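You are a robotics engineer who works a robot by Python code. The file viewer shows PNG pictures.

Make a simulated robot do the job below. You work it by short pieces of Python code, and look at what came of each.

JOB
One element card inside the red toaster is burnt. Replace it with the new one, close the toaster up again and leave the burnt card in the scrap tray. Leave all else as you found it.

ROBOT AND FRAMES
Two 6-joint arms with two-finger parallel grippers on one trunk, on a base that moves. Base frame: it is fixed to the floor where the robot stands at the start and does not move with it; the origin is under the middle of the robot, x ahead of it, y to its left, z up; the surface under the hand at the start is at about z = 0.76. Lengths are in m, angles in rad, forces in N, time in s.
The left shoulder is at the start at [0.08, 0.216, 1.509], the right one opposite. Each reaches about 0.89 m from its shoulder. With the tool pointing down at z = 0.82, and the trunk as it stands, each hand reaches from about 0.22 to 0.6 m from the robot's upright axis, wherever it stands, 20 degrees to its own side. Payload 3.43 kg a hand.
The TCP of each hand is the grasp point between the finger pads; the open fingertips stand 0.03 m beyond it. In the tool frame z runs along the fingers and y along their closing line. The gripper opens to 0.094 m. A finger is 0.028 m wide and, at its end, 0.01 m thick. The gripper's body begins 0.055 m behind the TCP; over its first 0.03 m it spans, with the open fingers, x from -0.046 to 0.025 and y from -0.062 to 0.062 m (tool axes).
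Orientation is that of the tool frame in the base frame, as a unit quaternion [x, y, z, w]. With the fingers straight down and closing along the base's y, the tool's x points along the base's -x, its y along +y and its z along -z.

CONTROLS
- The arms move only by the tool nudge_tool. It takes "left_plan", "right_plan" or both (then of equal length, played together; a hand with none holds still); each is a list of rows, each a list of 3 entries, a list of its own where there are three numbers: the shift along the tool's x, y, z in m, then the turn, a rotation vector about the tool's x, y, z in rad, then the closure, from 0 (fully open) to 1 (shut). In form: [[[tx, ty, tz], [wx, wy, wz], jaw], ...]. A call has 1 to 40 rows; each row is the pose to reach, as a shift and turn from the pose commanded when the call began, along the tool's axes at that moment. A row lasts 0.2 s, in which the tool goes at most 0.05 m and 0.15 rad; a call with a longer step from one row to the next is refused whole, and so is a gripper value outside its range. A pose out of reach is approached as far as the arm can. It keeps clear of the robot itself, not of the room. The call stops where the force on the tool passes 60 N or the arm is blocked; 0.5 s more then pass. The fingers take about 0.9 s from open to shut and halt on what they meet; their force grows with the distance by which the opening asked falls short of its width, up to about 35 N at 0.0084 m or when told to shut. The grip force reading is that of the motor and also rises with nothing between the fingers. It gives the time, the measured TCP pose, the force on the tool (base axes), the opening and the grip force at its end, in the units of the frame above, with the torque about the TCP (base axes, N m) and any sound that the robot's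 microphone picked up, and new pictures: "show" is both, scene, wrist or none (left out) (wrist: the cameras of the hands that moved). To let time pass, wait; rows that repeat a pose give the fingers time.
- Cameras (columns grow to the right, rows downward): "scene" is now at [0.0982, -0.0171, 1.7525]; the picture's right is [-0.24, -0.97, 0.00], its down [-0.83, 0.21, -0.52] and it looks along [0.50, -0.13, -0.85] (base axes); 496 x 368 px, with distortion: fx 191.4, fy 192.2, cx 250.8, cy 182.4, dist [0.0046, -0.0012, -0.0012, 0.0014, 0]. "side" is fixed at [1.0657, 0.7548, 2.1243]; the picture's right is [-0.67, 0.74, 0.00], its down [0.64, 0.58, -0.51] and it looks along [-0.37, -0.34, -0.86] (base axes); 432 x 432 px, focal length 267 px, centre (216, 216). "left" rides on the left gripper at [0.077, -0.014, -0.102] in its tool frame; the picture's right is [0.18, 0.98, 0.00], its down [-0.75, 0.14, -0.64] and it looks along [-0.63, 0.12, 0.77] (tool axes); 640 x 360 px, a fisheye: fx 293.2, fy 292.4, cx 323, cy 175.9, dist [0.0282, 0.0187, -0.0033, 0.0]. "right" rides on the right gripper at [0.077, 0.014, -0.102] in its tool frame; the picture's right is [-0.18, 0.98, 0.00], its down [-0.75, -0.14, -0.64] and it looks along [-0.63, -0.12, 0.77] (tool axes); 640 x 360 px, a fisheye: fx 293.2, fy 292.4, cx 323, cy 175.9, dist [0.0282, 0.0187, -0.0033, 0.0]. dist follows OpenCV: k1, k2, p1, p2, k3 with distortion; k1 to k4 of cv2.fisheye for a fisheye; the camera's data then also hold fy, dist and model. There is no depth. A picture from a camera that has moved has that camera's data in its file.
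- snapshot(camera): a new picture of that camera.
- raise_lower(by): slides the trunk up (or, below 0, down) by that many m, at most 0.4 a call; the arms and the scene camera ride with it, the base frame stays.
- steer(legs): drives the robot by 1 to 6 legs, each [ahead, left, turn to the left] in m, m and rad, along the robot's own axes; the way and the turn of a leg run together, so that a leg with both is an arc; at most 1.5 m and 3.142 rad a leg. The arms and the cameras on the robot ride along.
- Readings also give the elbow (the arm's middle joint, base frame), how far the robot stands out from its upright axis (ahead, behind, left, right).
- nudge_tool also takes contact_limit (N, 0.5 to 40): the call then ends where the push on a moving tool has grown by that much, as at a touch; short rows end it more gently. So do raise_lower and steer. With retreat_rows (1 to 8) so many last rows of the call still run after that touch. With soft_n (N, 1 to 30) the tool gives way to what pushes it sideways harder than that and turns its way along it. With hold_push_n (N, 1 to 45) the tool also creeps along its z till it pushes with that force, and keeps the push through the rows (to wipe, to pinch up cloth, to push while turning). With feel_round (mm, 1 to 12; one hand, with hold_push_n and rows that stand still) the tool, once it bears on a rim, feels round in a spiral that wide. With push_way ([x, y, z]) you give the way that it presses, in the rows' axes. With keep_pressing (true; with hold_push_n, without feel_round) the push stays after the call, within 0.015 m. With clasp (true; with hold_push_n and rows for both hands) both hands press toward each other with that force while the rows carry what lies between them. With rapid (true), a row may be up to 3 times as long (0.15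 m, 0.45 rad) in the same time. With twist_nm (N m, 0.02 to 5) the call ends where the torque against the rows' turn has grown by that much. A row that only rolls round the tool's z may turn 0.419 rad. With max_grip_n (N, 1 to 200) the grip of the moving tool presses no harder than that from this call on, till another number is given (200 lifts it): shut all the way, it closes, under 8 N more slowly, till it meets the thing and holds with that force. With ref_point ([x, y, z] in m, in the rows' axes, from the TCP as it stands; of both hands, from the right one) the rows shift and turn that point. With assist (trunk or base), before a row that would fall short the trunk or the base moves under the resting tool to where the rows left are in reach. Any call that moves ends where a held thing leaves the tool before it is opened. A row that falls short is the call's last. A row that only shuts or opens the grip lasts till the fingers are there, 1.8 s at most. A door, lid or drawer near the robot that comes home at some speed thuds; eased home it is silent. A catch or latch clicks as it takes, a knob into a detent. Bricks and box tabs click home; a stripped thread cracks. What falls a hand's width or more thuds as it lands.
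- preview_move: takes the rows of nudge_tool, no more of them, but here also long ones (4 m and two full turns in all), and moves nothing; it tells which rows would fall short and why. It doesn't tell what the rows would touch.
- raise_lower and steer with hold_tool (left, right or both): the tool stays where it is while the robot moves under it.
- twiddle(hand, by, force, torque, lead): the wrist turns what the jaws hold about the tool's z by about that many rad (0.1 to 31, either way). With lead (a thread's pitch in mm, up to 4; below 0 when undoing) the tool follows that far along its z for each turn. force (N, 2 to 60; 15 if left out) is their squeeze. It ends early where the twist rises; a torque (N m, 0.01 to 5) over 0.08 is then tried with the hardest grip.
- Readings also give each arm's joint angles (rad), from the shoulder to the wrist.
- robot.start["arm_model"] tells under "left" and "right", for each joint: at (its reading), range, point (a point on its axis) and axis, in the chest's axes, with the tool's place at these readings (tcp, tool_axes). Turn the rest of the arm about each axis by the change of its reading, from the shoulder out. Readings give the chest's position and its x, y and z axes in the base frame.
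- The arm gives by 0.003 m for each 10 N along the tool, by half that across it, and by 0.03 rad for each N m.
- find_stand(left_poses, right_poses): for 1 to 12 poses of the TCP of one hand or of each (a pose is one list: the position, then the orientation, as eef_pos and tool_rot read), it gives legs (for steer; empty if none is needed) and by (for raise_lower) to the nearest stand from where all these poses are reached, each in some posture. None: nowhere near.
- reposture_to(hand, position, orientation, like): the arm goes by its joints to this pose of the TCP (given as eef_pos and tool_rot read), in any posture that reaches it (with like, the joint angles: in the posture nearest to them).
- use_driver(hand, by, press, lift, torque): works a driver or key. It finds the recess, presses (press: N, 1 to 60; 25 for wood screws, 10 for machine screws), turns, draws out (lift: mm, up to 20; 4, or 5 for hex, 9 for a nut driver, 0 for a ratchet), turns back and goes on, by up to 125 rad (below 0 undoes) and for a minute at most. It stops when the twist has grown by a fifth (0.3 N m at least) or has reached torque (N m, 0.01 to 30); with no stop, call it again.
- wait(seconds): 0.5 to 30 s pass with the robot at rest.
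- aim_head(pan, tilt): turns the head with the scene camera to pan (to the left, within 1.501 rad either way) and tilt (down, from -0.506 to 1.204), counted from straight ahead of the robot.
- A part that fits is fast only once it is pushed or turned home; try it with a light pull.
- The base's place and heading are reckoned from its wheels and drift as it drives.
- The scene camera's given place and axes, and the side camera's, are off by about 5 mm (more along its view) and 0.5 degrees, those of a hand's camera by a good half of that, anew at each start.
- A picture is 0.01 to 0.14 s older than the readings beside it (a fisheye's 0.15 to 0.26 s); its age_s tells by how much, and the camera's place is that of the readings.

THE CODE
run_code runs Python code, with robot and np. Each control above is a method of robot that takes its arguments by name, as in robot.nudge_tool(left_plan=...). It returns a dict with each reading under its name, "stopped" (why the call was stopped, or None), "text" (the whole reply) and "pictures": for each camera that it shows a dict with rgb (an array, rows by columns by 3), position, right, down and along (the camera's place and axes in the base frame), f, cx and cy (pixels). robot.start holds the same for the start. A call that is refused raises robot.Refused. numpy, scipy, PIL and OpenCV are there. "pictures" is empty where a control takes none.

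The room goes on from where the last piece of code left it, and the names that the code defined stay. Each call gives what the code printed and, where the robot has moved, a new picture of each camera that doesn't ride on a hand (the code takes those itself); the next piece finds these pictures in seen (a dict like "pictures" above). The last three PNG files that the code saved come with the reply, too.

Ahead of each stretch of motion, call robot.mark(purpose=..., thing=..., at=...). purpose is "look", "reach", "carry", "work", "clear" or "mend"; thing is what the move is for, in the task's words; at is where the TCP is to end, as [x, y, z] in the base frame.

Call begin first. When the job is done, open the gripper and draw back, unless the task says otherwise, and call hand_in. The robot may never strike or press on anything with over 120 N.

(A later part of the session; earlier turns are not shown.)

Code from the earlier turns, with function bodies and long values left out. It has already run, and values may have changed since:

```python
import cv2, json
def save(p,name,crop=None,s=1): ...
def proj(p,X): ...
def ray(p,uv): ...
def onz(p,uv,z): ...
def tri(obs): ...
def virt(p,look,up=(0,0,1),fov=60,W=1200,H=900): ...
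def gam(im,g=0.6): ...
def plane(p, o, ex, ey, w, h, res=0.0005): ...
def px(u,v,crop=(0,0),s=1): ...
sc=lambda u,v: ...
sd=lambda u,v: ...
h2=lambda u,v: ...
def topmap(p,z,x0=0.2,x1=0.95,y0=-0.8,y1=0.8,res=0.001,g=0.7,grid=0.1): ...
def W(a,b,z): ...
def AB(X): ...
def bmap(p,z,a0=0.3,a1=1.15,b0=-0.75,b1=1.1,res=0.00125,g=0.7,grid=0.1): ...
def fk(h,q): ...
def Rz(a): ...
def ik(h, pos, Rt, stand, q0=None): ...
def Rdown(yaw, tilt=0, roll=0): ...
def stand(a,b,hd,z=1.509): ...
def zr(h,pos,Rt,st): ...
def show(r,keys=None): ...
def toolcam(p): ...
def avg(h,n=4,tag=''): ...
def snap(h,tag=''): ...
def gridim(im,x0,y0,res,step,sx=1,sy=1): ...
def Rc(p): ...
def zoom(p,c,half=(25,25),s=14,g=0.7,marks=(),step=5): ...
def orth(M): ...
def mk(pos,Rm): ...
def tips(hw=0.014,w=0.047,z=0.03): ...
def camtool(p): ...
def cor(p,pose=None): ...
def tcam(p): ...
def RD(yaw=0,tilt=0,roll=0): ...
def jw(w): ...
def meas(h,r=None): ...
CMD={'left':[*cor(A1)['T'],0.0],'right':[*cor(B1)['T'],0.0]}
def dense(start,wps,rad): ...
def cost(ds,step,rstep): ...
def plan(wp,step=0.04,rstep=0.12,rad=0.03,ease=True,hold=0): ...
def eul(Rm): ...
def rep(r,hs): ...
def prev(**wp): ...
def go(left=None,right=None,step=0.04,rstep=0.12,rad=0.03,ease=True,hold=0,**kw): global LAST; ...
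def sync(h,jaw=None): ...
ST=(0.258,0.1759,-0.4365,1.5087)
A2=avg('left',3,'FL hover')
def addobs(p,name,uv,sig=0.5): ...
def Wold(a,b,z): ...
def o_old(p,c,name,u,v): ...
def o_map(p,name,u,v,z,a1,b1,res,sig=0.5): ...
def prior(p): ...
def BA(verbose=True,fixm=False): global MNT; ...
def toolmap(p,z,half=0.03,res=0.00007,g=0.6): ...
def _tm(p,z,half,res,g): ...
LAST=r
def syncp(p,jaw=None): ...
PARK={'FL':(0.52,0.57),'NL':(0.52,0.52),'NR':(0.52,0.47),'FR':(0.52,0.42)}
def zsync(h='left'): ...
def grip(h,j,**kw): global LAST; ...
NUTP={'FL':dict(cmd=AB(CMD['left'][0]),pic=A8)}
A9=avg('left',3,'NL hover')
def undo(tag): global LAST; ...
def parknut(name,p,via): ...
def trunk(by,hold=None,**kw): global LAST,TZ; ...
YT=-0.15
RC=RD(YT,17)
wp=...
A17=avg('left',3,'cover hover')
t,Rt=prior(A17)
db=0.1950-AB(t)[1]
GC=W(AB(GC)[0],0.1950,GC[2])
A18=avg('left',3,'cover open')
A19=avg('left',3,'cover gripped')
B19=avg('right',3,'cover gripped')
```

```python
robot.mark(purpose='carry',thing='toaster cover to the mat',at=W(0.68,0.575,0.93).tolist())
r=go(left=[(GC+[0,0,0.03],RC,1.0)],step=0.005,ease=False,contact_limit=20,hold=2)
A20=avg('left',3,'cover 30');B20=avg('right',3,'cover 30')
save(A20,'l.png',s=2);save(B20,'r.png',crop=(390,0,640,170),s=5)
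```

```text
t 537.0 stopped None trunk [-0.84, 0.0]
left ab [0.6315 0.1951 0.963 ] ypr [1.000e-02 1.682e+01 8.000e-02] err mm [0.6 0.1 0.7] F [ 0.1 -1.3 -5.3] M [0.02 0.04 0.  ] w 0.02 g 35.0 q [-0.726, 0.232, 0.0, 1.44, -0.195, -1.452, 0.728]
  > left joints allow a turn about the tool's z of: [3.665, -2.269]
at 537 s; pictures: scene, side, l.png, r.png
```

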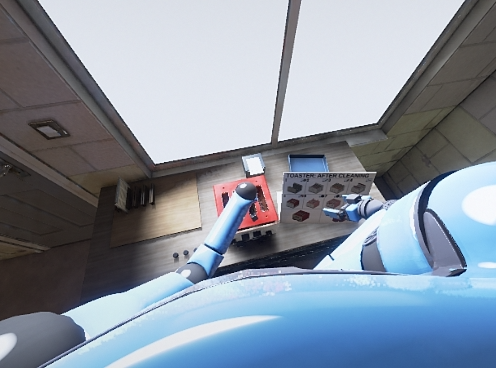

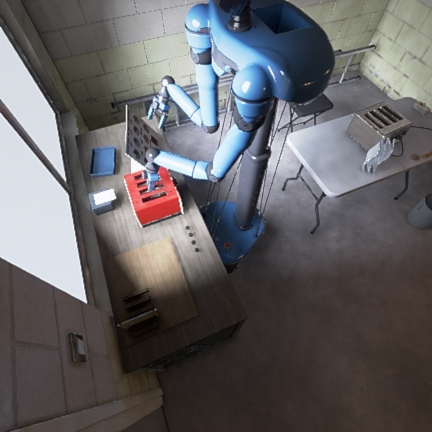

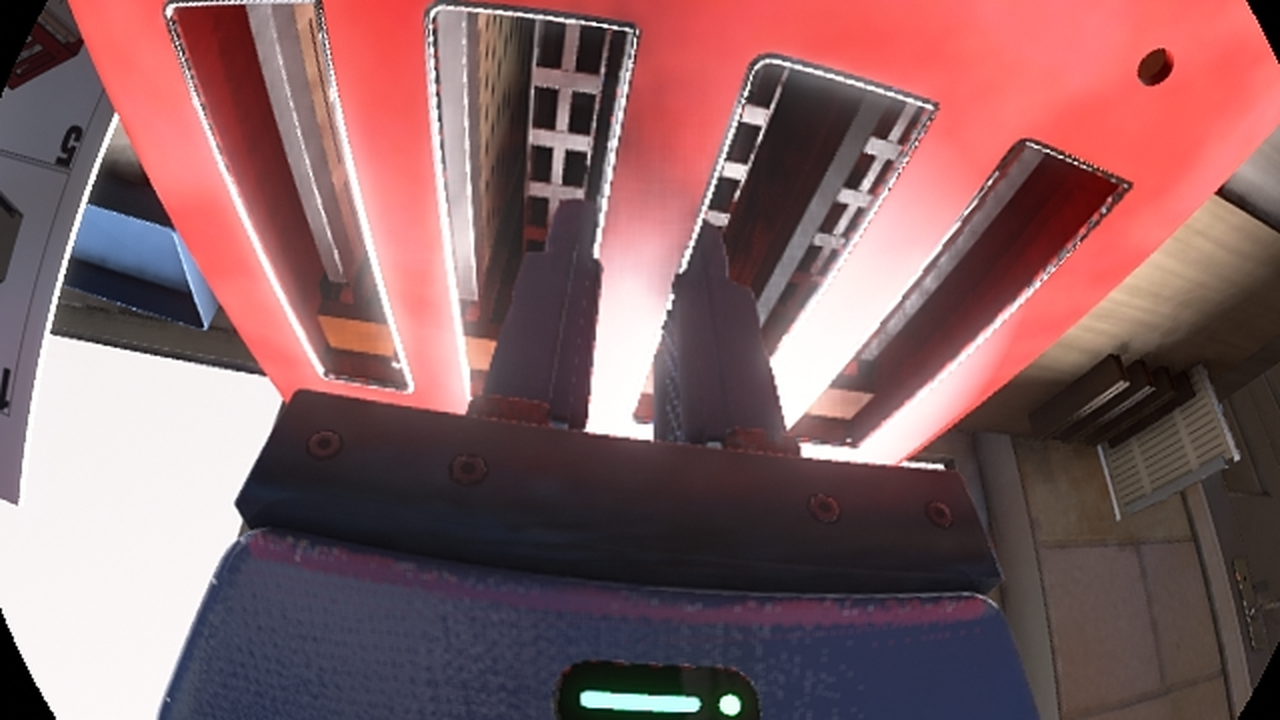

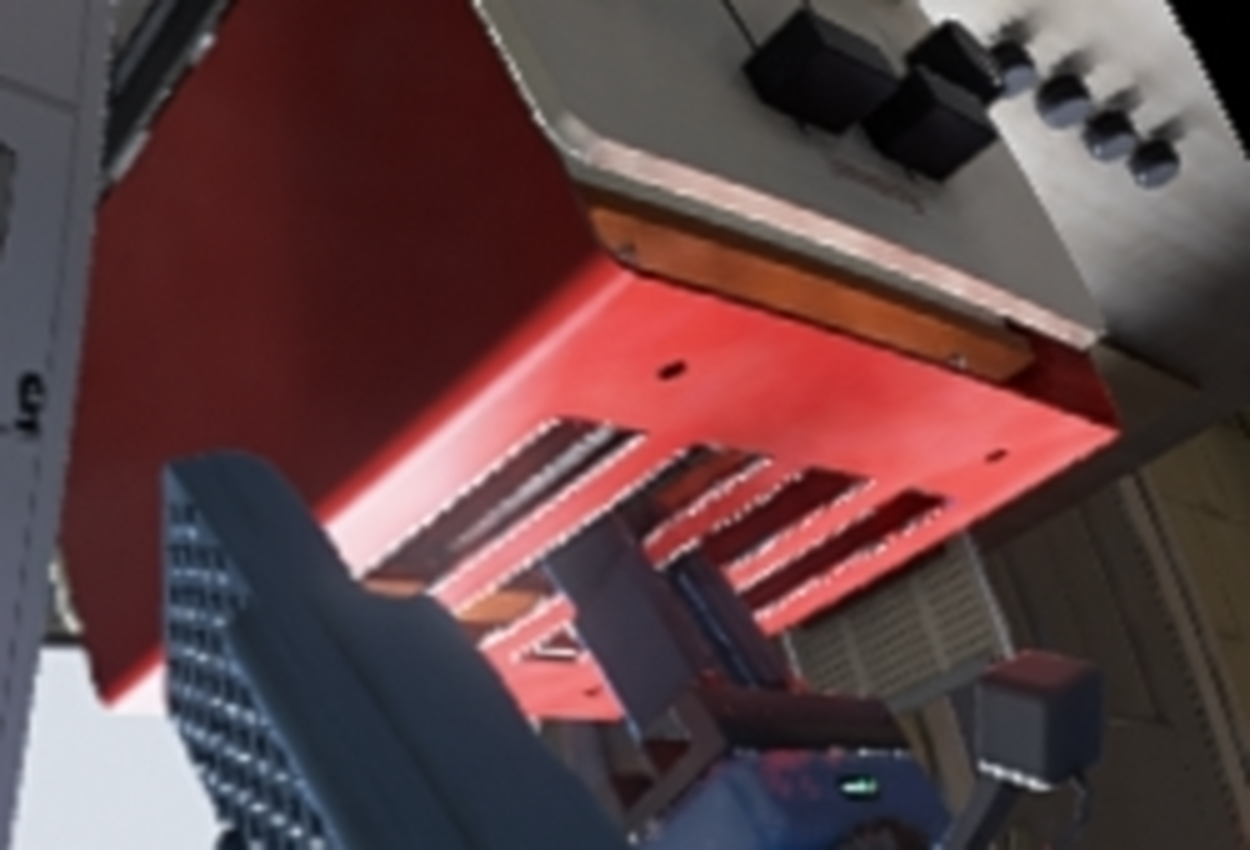

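```python
PC=W(0.680,0.575,0.0)
wp=[(W(AB(GC)[0],AB(GC)[1],1.117),RC,1.0),(W(0.675,0.50,1.112),RC,1.0),(PC+[0,0,1.07],RC,1.0),(PC+[0,0,0.95],RC,1.0)]
prev(left=wp)
r=go(left=wp,step=0.03,rad=0.016,hold=1)
A21=avg('left',3,'cover over mat');B21=avg('right',4,'open');S21=avg('scene',4,'open');D21=avg('side',4)
save(A21,'l.png',s=2);save(B21,'r.png',crop=(390,0,640,170),s=5);save(S21,'s.png',crop=(110,150,300,280),s=7)
```

```text
18 rows every row is in reach
t 542.5 stopped None trunk [-0.84, 0.0]
left ab [0.6789 0.5747 0.9499] ypr [ 0.02 16.85 -0.04] err mm [-1.1 -0.3 -0.1] F [ 0.6  0.2 -5.8] M [0. 0. 0.] w 0.02 g 35.0 q [0.23, 0.086, 0.0, 1.592, 0.066, -1.391, -0.234]
  > left joints allow a turn about the tool's z of: [2.618, -3.142]
at 543 s; pictures: scene, side, l.png, r.png, s.png
```

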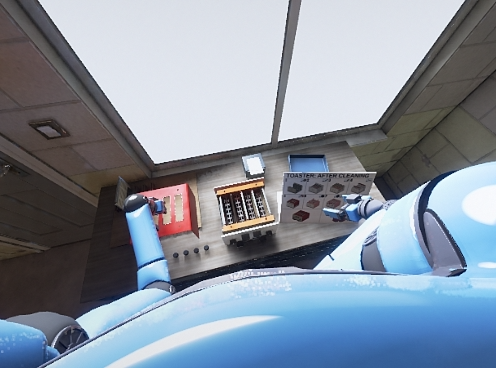

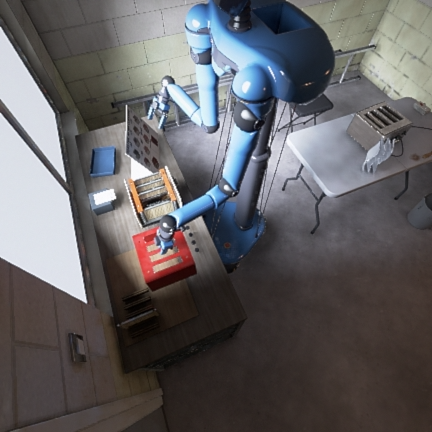

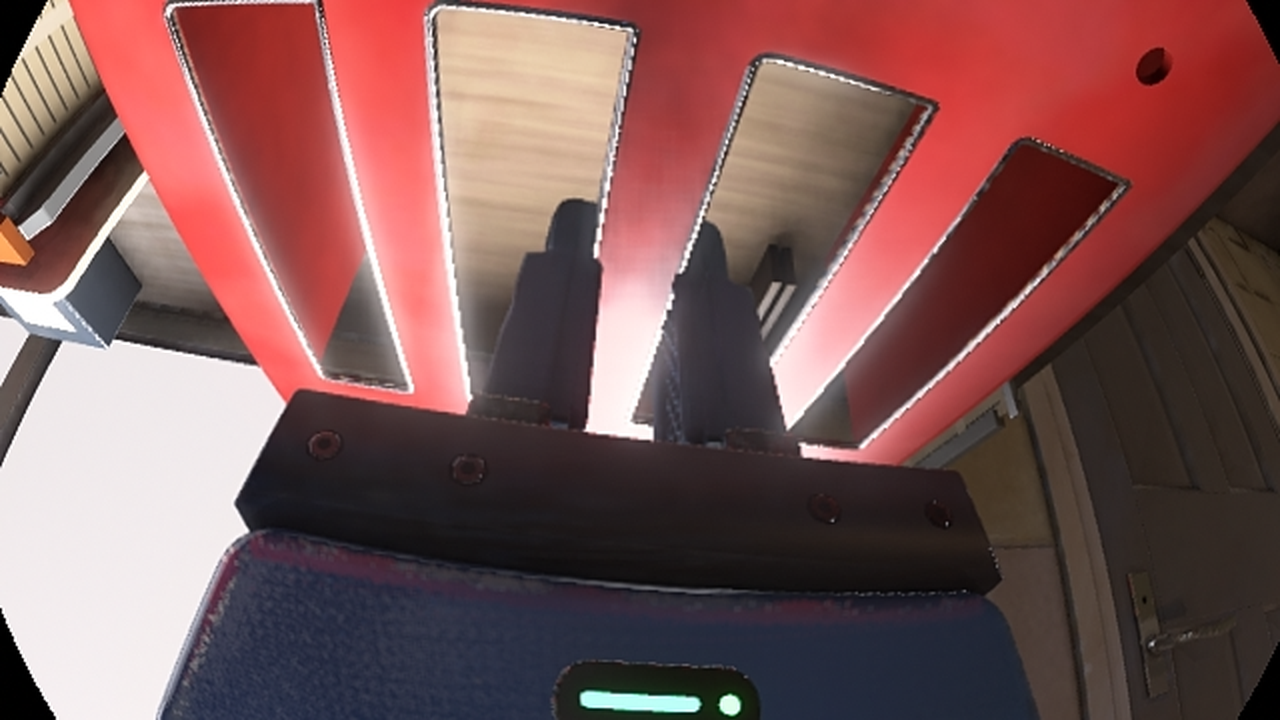

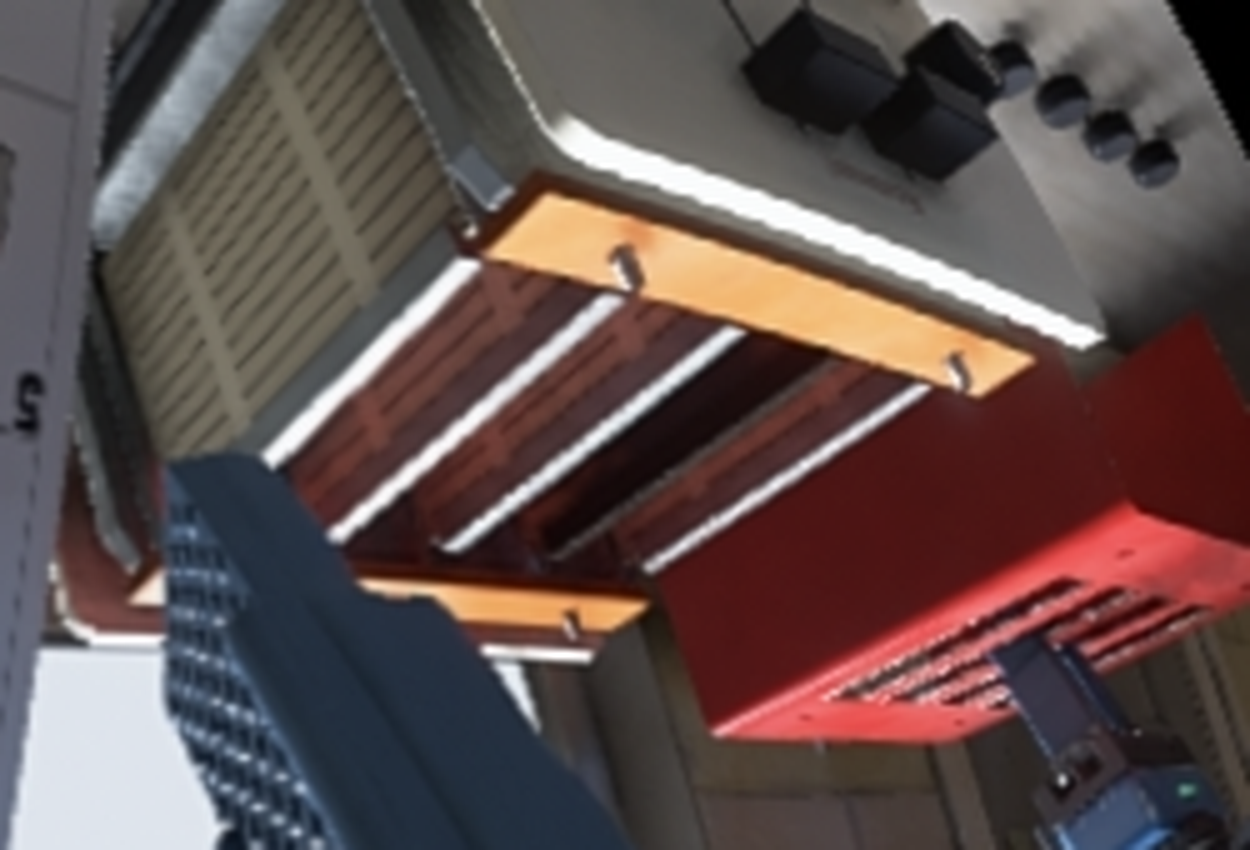

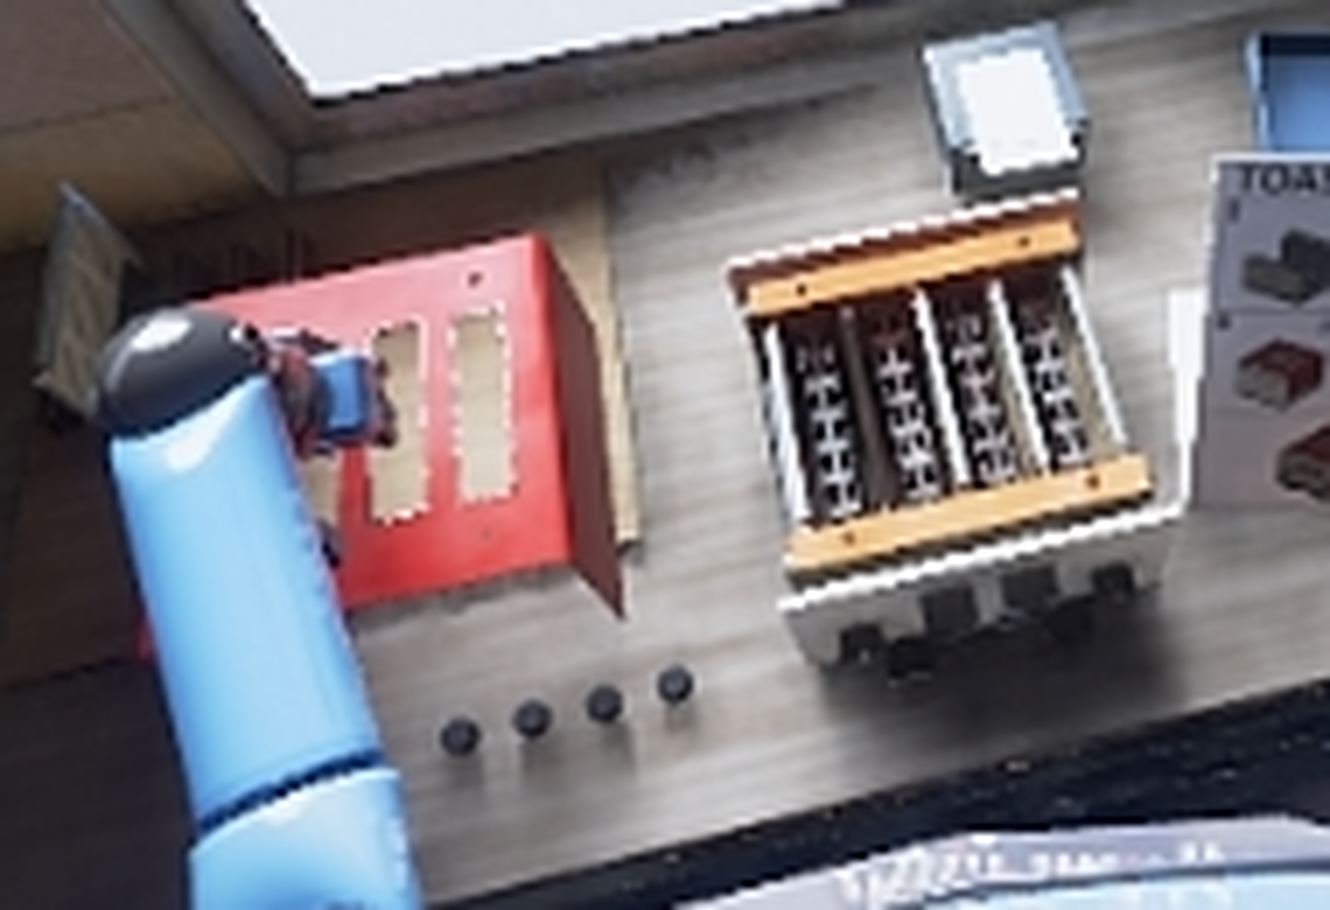

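```python
r=go(left=[(PC+[0,0,0.912],RC,1.0)],step=0.003,ease=False,contact_limit=4)
print(zsync())
A22=avg('left',3,'cover down')
if r['stopped']:
    robot.mark(purpose='clear',thing='toaster cover on the mat',at=(PC+[0,0,0.99]).tolist())
    grip('left',jw(0.036))
A23=avg('left',3,'cover released')
COVP=dict(cmd=AB(CMD['left'][0]),pic=A23);print(AB(prior(A22)[0]),eul(prior(A22)[1]),AB(prior(A23)[0]),eul(prior(A23)[1]))
save(A23,'l.png',s=2)
save(bmap(cor(B21),0.912,0.48,0.78,0.04,0.34,res=0.00025,g=0.8,grid=0.02),'r.png')
save(np.hstack([bmap(S21,0.912,0.48,0.80,0.02,0.36,res=0.0004,g=0.9,grid=0.02),bmap(D21,0.912,0.48,0.80,0.02,0.36,res=0.0004,g=0.9,grid=0.02)]),'s.png')
```

```text
t 545.0 stopped stopped in row 10 (left hand): the force on the tool changed by as much as was asked; the commanded pose now lies on the row's line, as far along as the tool got trunk [-0.84, 0.0]
left ab [0.6792 0.5759 0.9284] ypr [1.000e-02 1.671e+01 5.000e-02] err mm [-0.8  0.9 16.4] F [ 0.1  0.5 -5. ] M [-0.02  0.02  0.  ] w 0.02 g 35.1 q [0.232, 0.087, 0.0, 1.52, 0.068, -1.323, -0.239]
  > left joints allow a turn about the tool's z of: [2.618, -3.142]
  > stopped in row 10 (left hand): the force on the tool changed by as much as was asked; the commanded pose now lies on the row's line, as far along as the tool got
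0.9283589744203096
t 545.7 stopped None trunk [-0.84, 0.0]
left ab [0.6794 0.5758 0.9283] ypr [1.000e-02 1.671e+01 5.000e-02] err mm [-0.6  0.8 -0.1] F [-0.   0.1 -0.1] M [-0.   -0.01  0.02] w 0.0357 g 0.1 q [0.232, 0.089, 0.0, 1.517, 0.068, -1.321, -0.239]
  > left joints allow a turn about the tool's z of: [2.618, -3.142]
[0.67933918 0.57528242 0.92835897] [ 0.07 16.72  0.06] [0.67959987 0.57512216 0.92823549] [ 0.07 16.74  0.06]
at 546 s; pictures: scene, side, l.png, r.png, s.png
```

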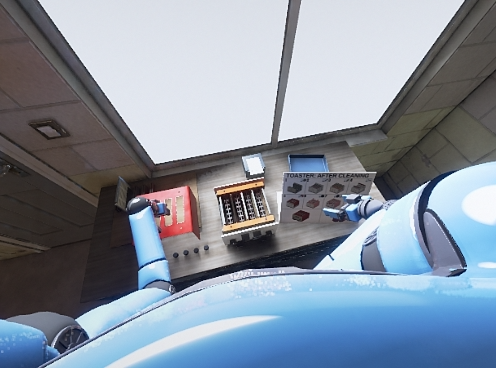

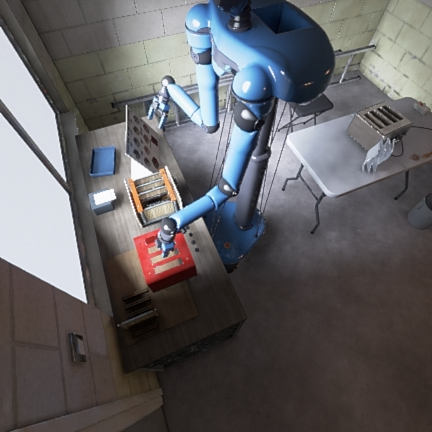

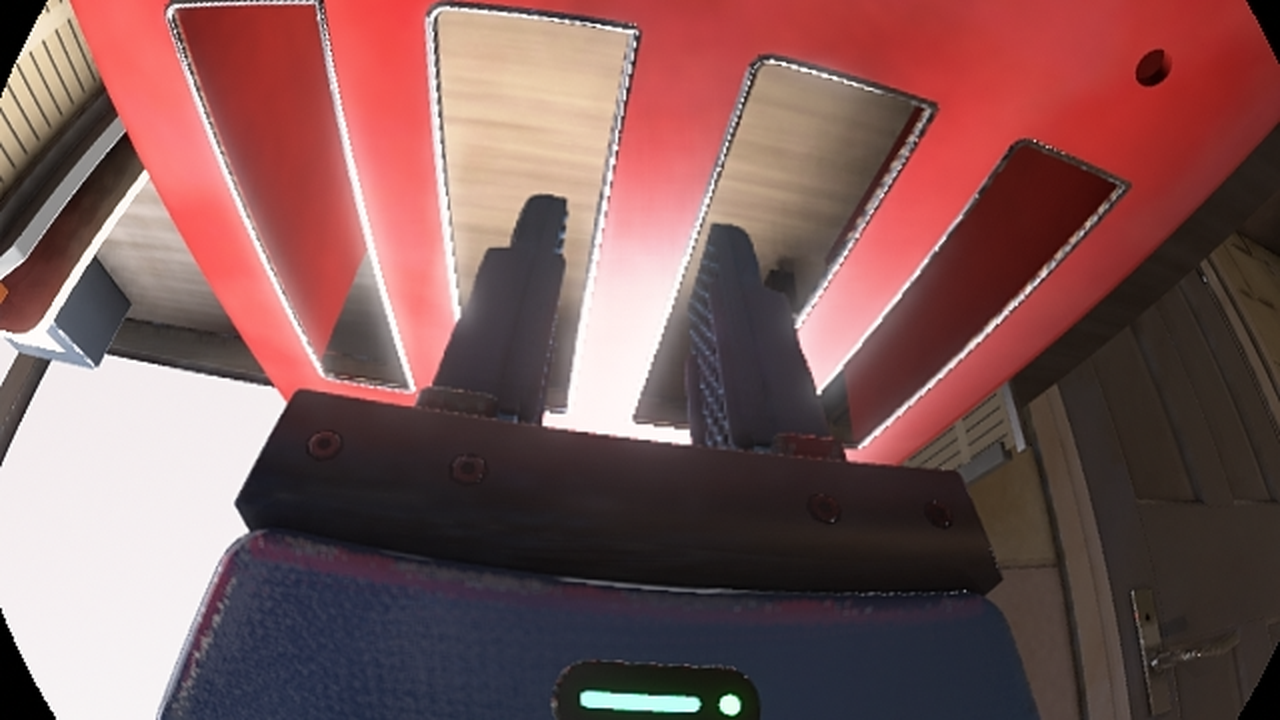

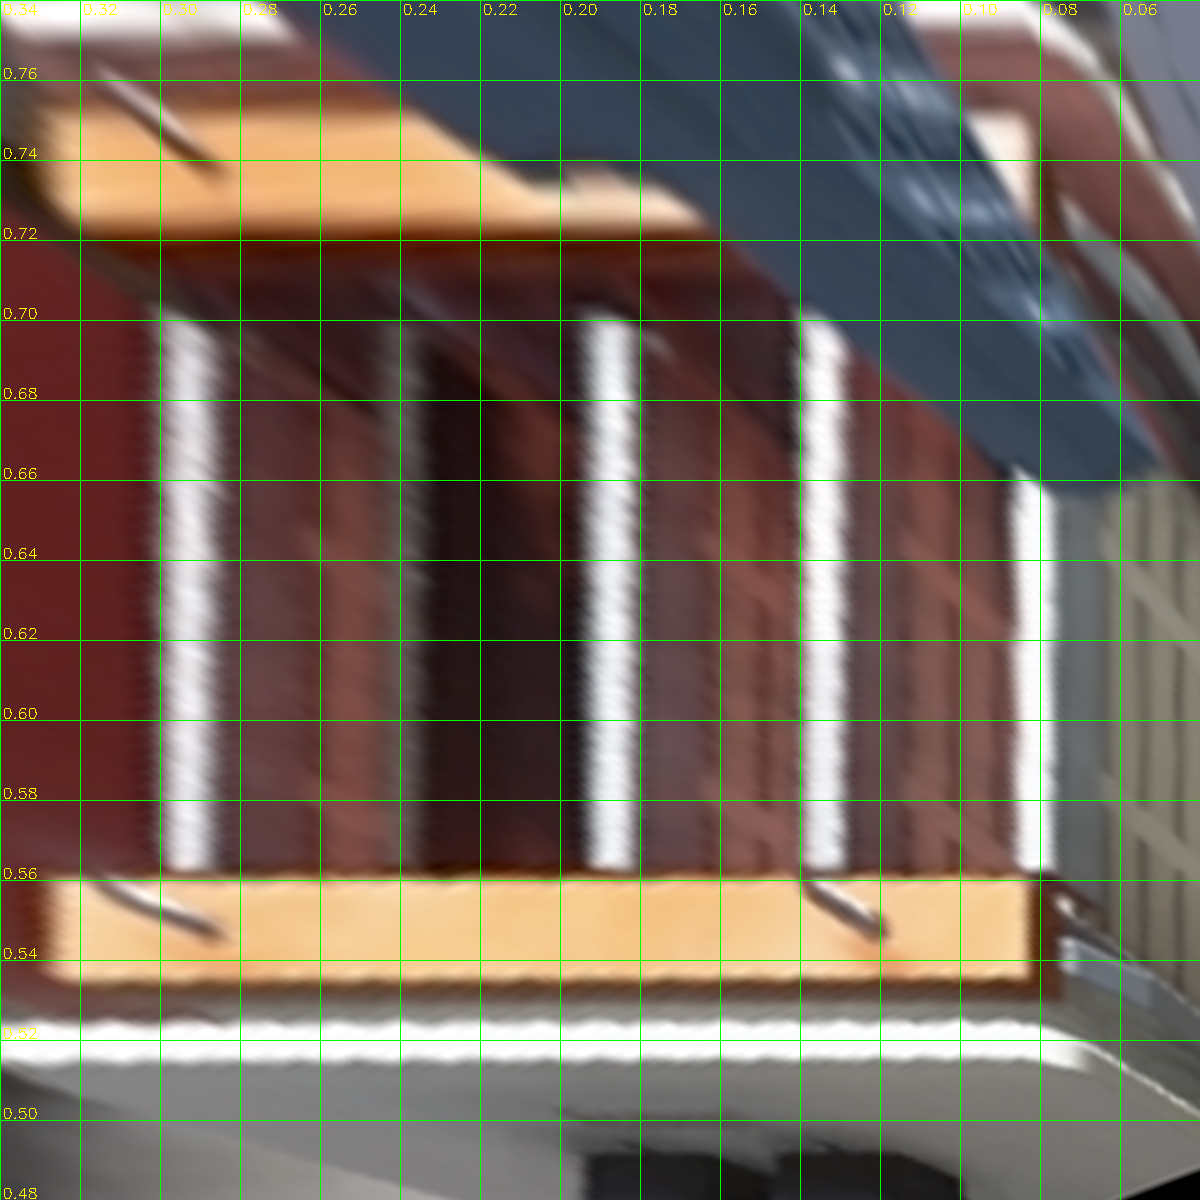

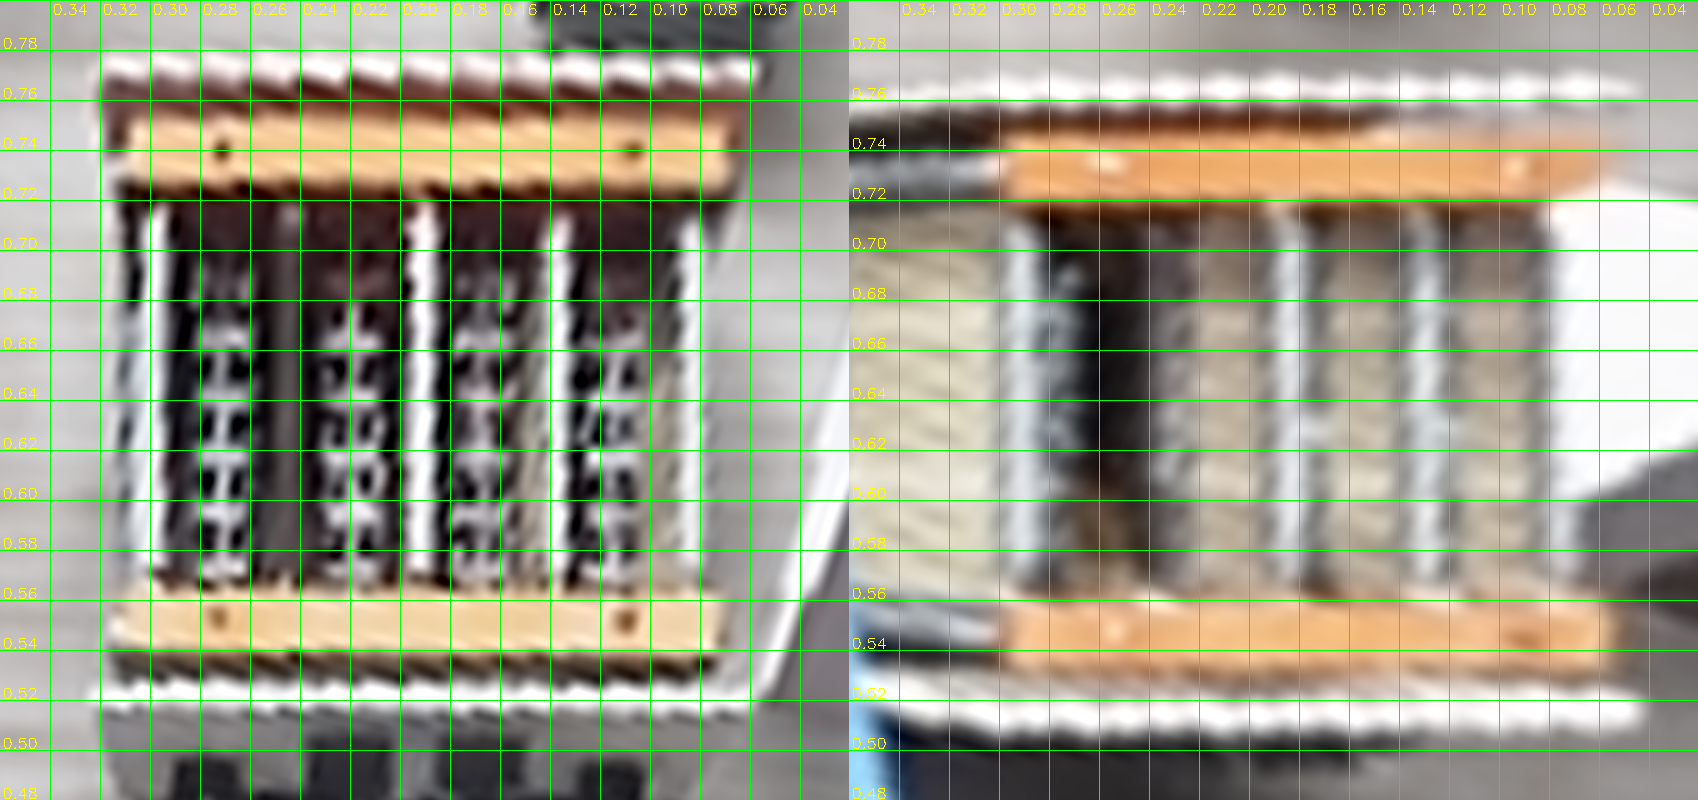

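```python
RB=RD(-90.15,0)
wp=[(PC+[0,0,0.985],RC,jw(0.036)),(W(0.58,0.30,0.995),RD(-65,4),jw(0.036)),(W(0.5445,0.1950,0.98),RB,jw(0.036))]
prev(left=wp)
robot.mark(purpose='reach',thing='near bar in the toaster',at=W(0.5445,0.195,0.941).tolist())
go(left=wp,step=0.045,rstep=0.135,rad=0.025,hold=1)
A24=avg('left',4,'near bar hover')
print(AB(prior(A24)[0]),eul(prior(A24)[1]))
save(A24,'l.png',s=2)
save(bmap(cor(A24),0.916,0.49,0.78,0.04,0.34,res=0.0002,g=0.8,grid=0.02),'r.png')
```

```text
17 rows every row is in reach
t 549.3 stopped None trunk [-0.84, 0.0]
left ab [0.5437 0.1947 0.9801] ypr [-9.007e+01 -1.000e-01  6.000e-02] err mm [-0.8 -0.3  0.1] F [ 0.2 -0.   0.3] M [0.01 0.03 0.  ] w 0.0357 g 0.1 q [-0.77, 0.178, 0.0, 1.593, -0.002, -1.773, -0.801]
  > left joints allow a turn about the tool's z of: [2.094, -3.665]
[0.54333637 0.19520627 0.97991131] [-9.0e+01 -1.5e-01  3.0e-02]
at 549 s; pictures: scene, side, l.png, r.png
```

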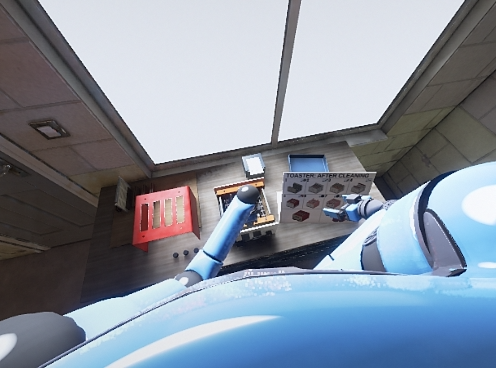

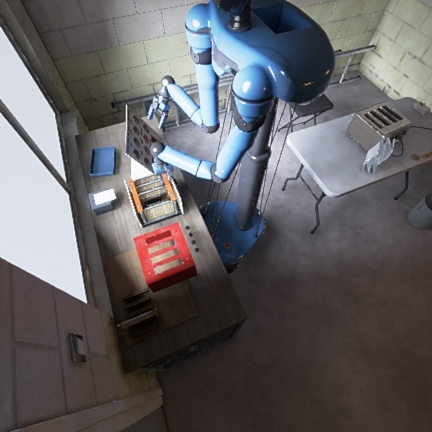

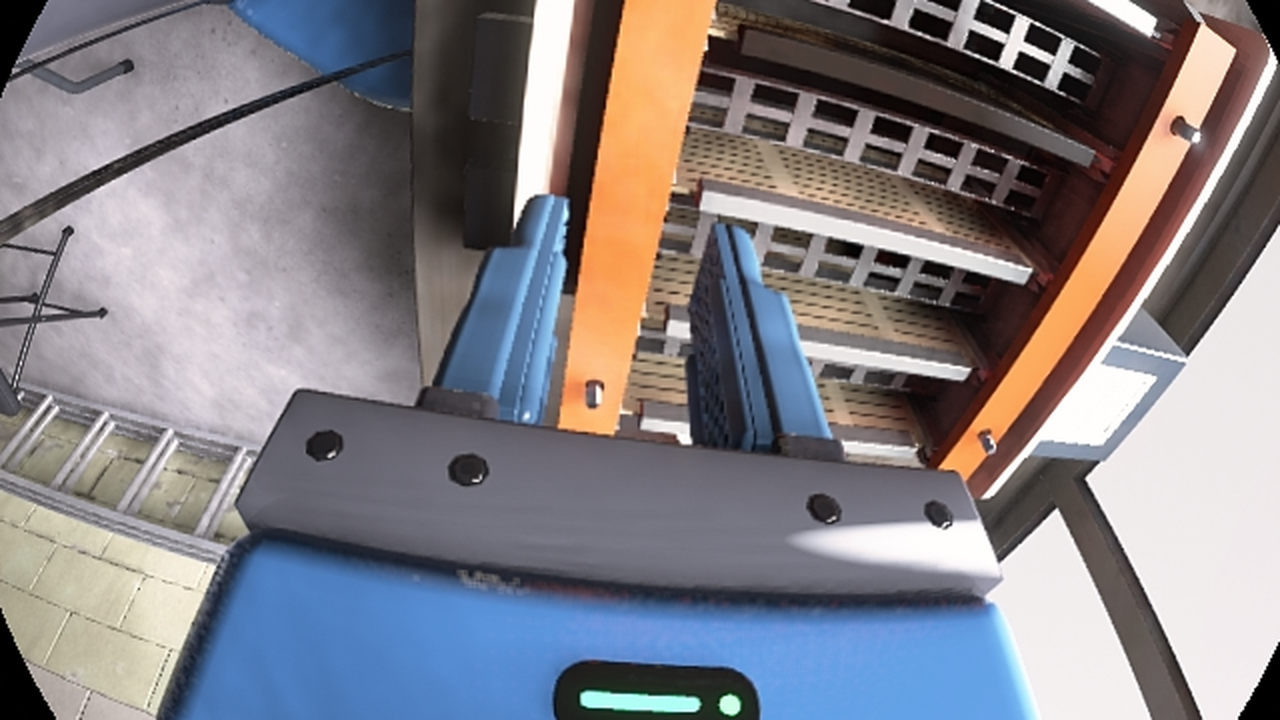

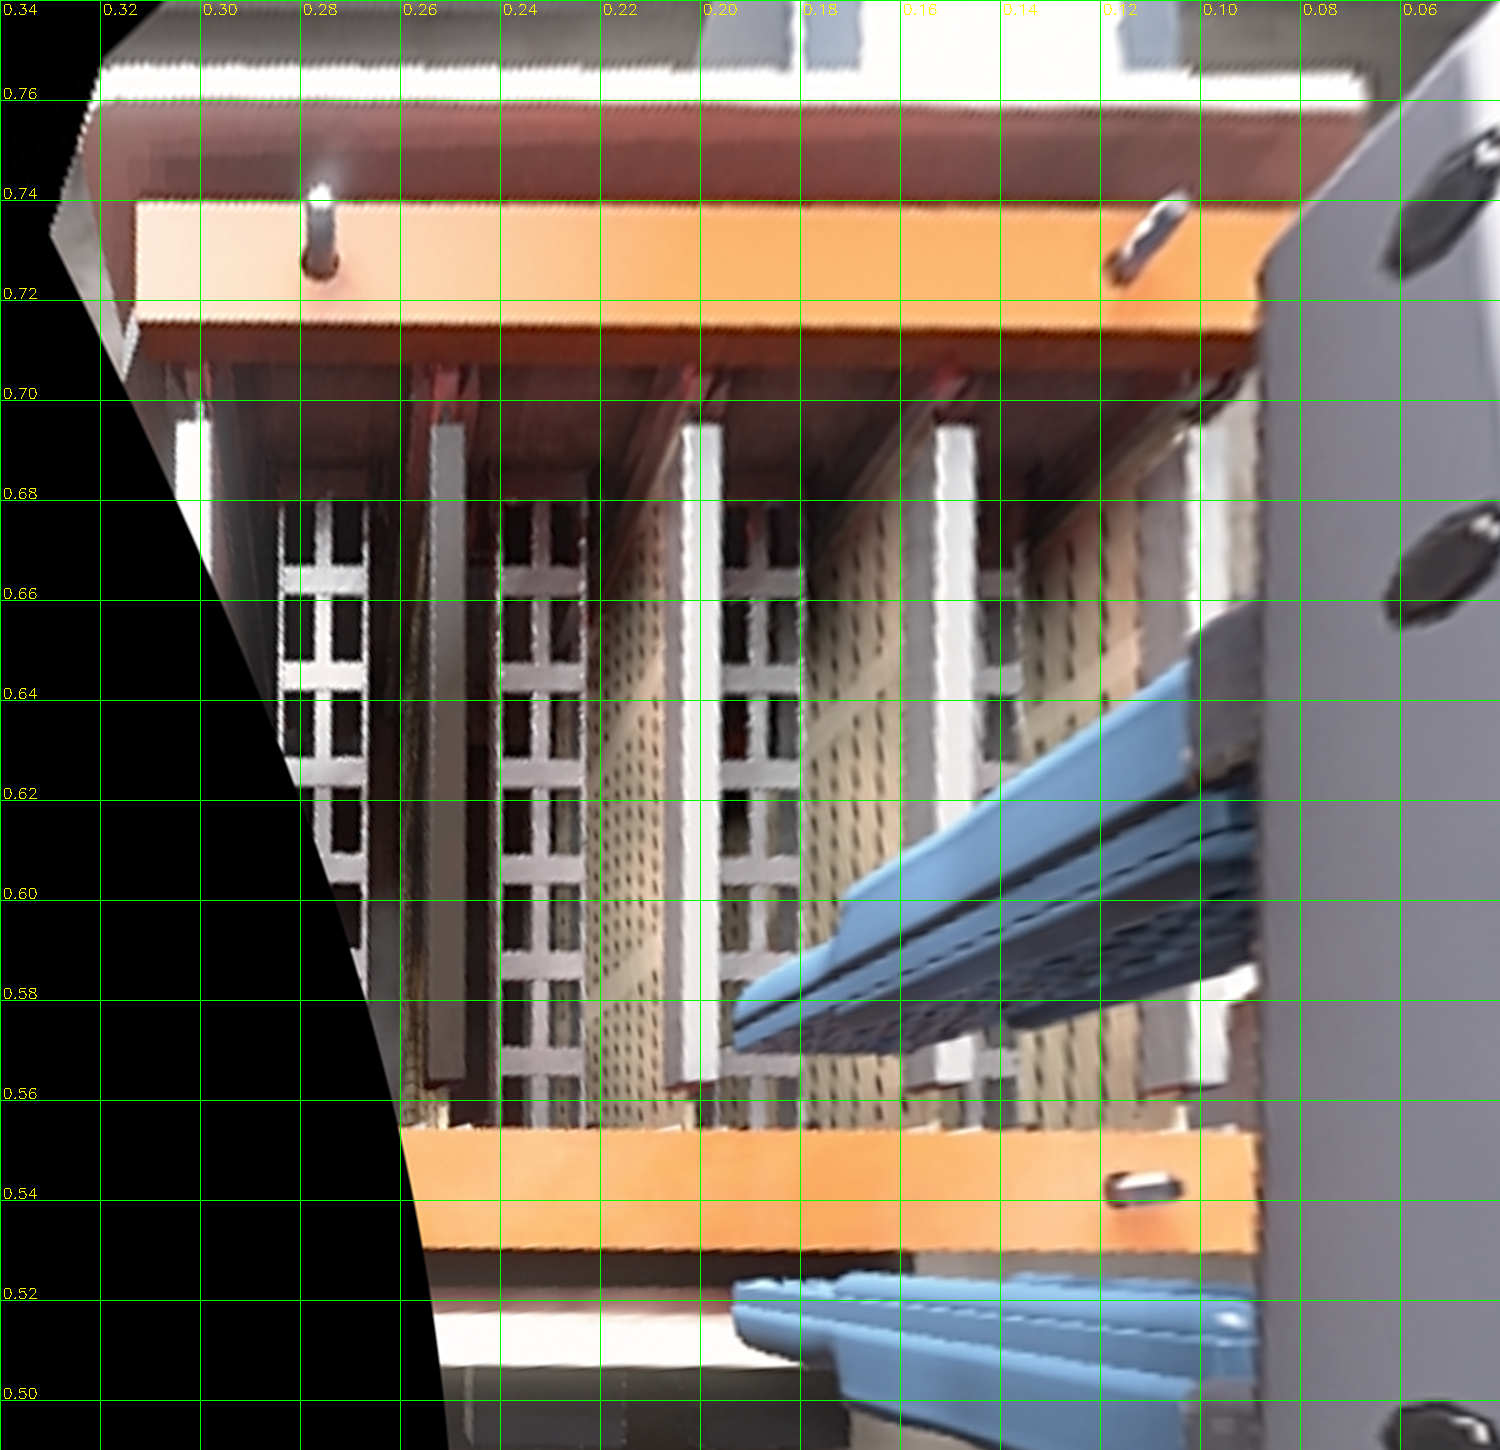

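```python
c=tcam(A9)
im=gam(plane(c,(0.0138,-0.045,-0.02),(0,1,0),(0,0,1),0.09,0.055,0.00006),0.6).copy()
for k in range(-9,10):
    i=int(round((k*0.005+0.045)/0.00006));cv2.line(im,(i,0),(i,2000),(0,200,0),1);cv2.putText(im,'y%d'%(k*5),(i+2,12),0,0.4,(255,255,255),1)
for k in range(-4,8):
    i=int(round((k*0.005+0.02)/0.00006));cv2.line(im,(0,i),(2000,i),(0,200,0),1);cv2.putText(im,'z%d'%(k*5),(2,i-2),0,0.4,(255,255,255),1)
save(im,'l.png');print(A9['w'])
save(toolmap(A24,0.065,half=0.045,res=0.0001,g=1.0),'r.png')
```

```text
0.0378
at 549 s; pictures: l.png, r.png
```

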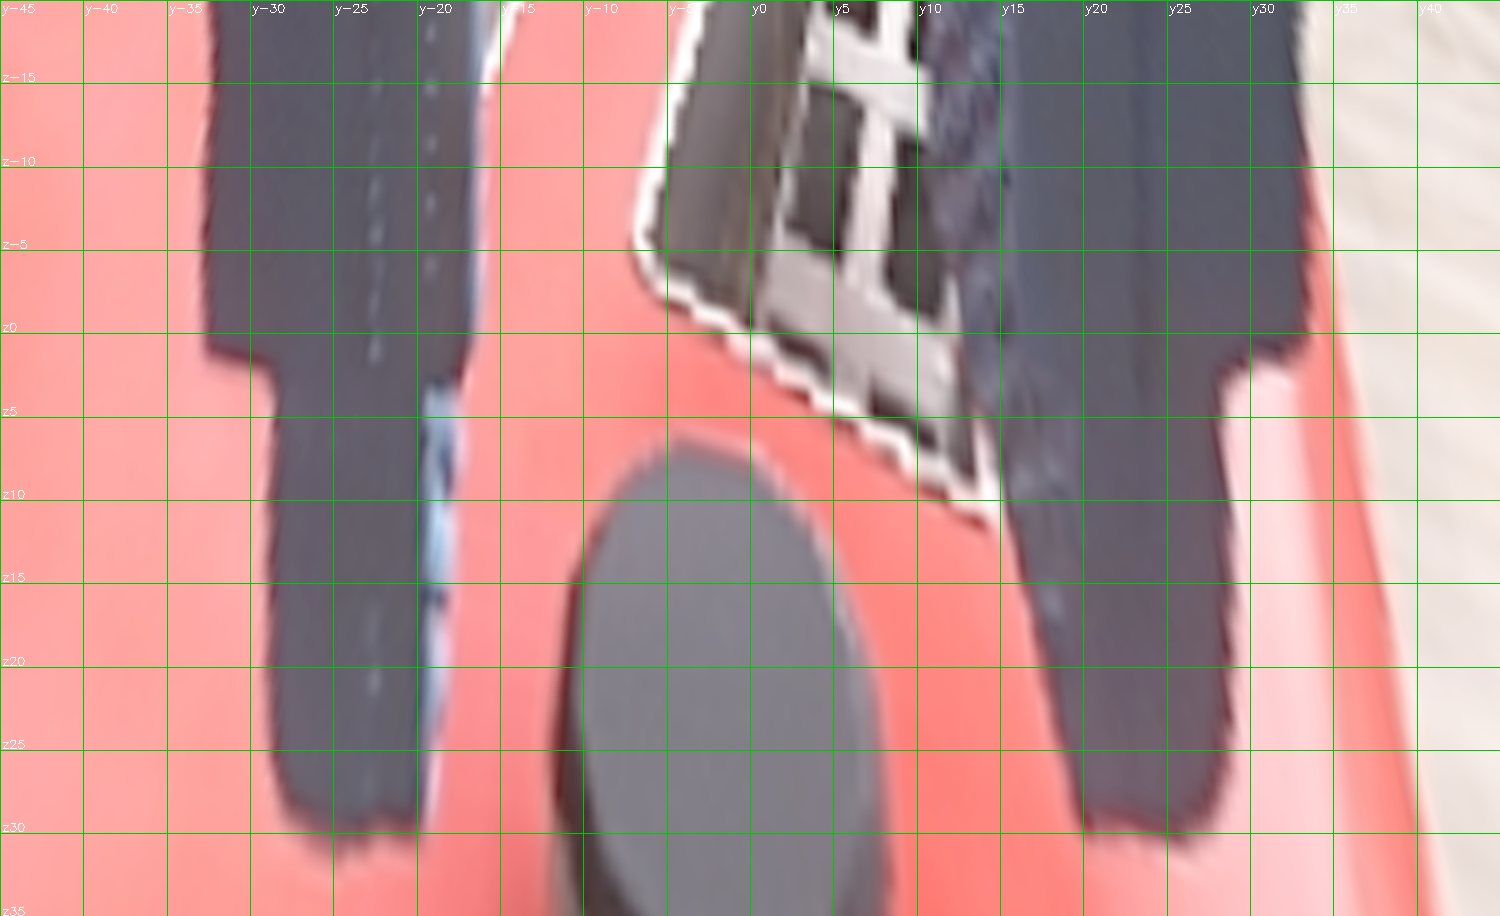

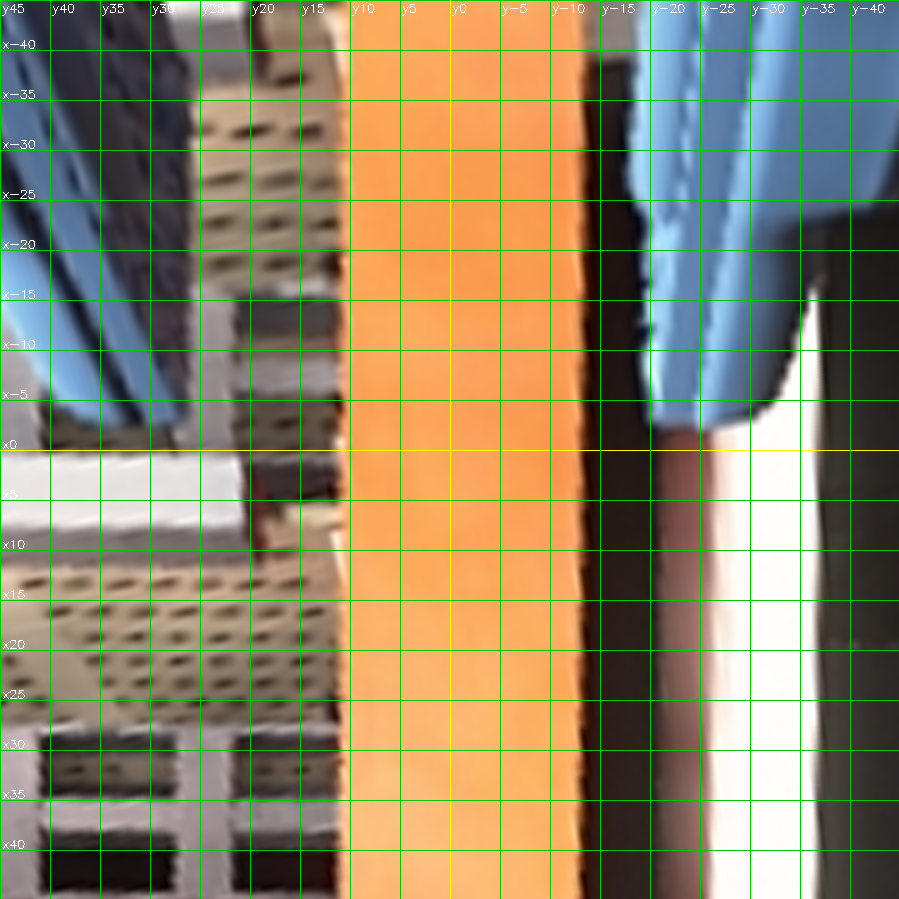

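```python
p0,R0,_=CMD['left']
tgt=p0+R0@np.array([0,-0.0012,0])+np.array([0,0,-0.026])
go(left=[(tgt,R0,jw(0.0265))],step=0.015,hold=2)
A25=avg('left',3,'near bar above')
print(AB(prior(A25)[0]),eul(prior(A25)[1]))
save(toolmap(A25,0.039,half=0.035,res=0.00008,g=1.0),'r.png')
```

```text
t 551.1 stopped None trunk [-0.84, 0.0]
left ab [0.5421 0.1938 0.9538] ypr [-8.991e+01 -3.000e-02  1.600e-01] err mm [-1.2 -1.2 -0.2] F [-0.3 -0.7 -0.2] M [ 0.01 -0.02  0.01] w 0.0262 g 0.2 q [-0.773, 0.169, 0.0, 1.52, -0.005, -1.688, -0.799]
  > left joints allow a turn about the tool's z of: [2.094, -3.665]
[0.54246126 0.19447977 0.9532578 ] [-89.97  -0.11   0.18]
at 551 s; pictures: scene, side, r.png
```

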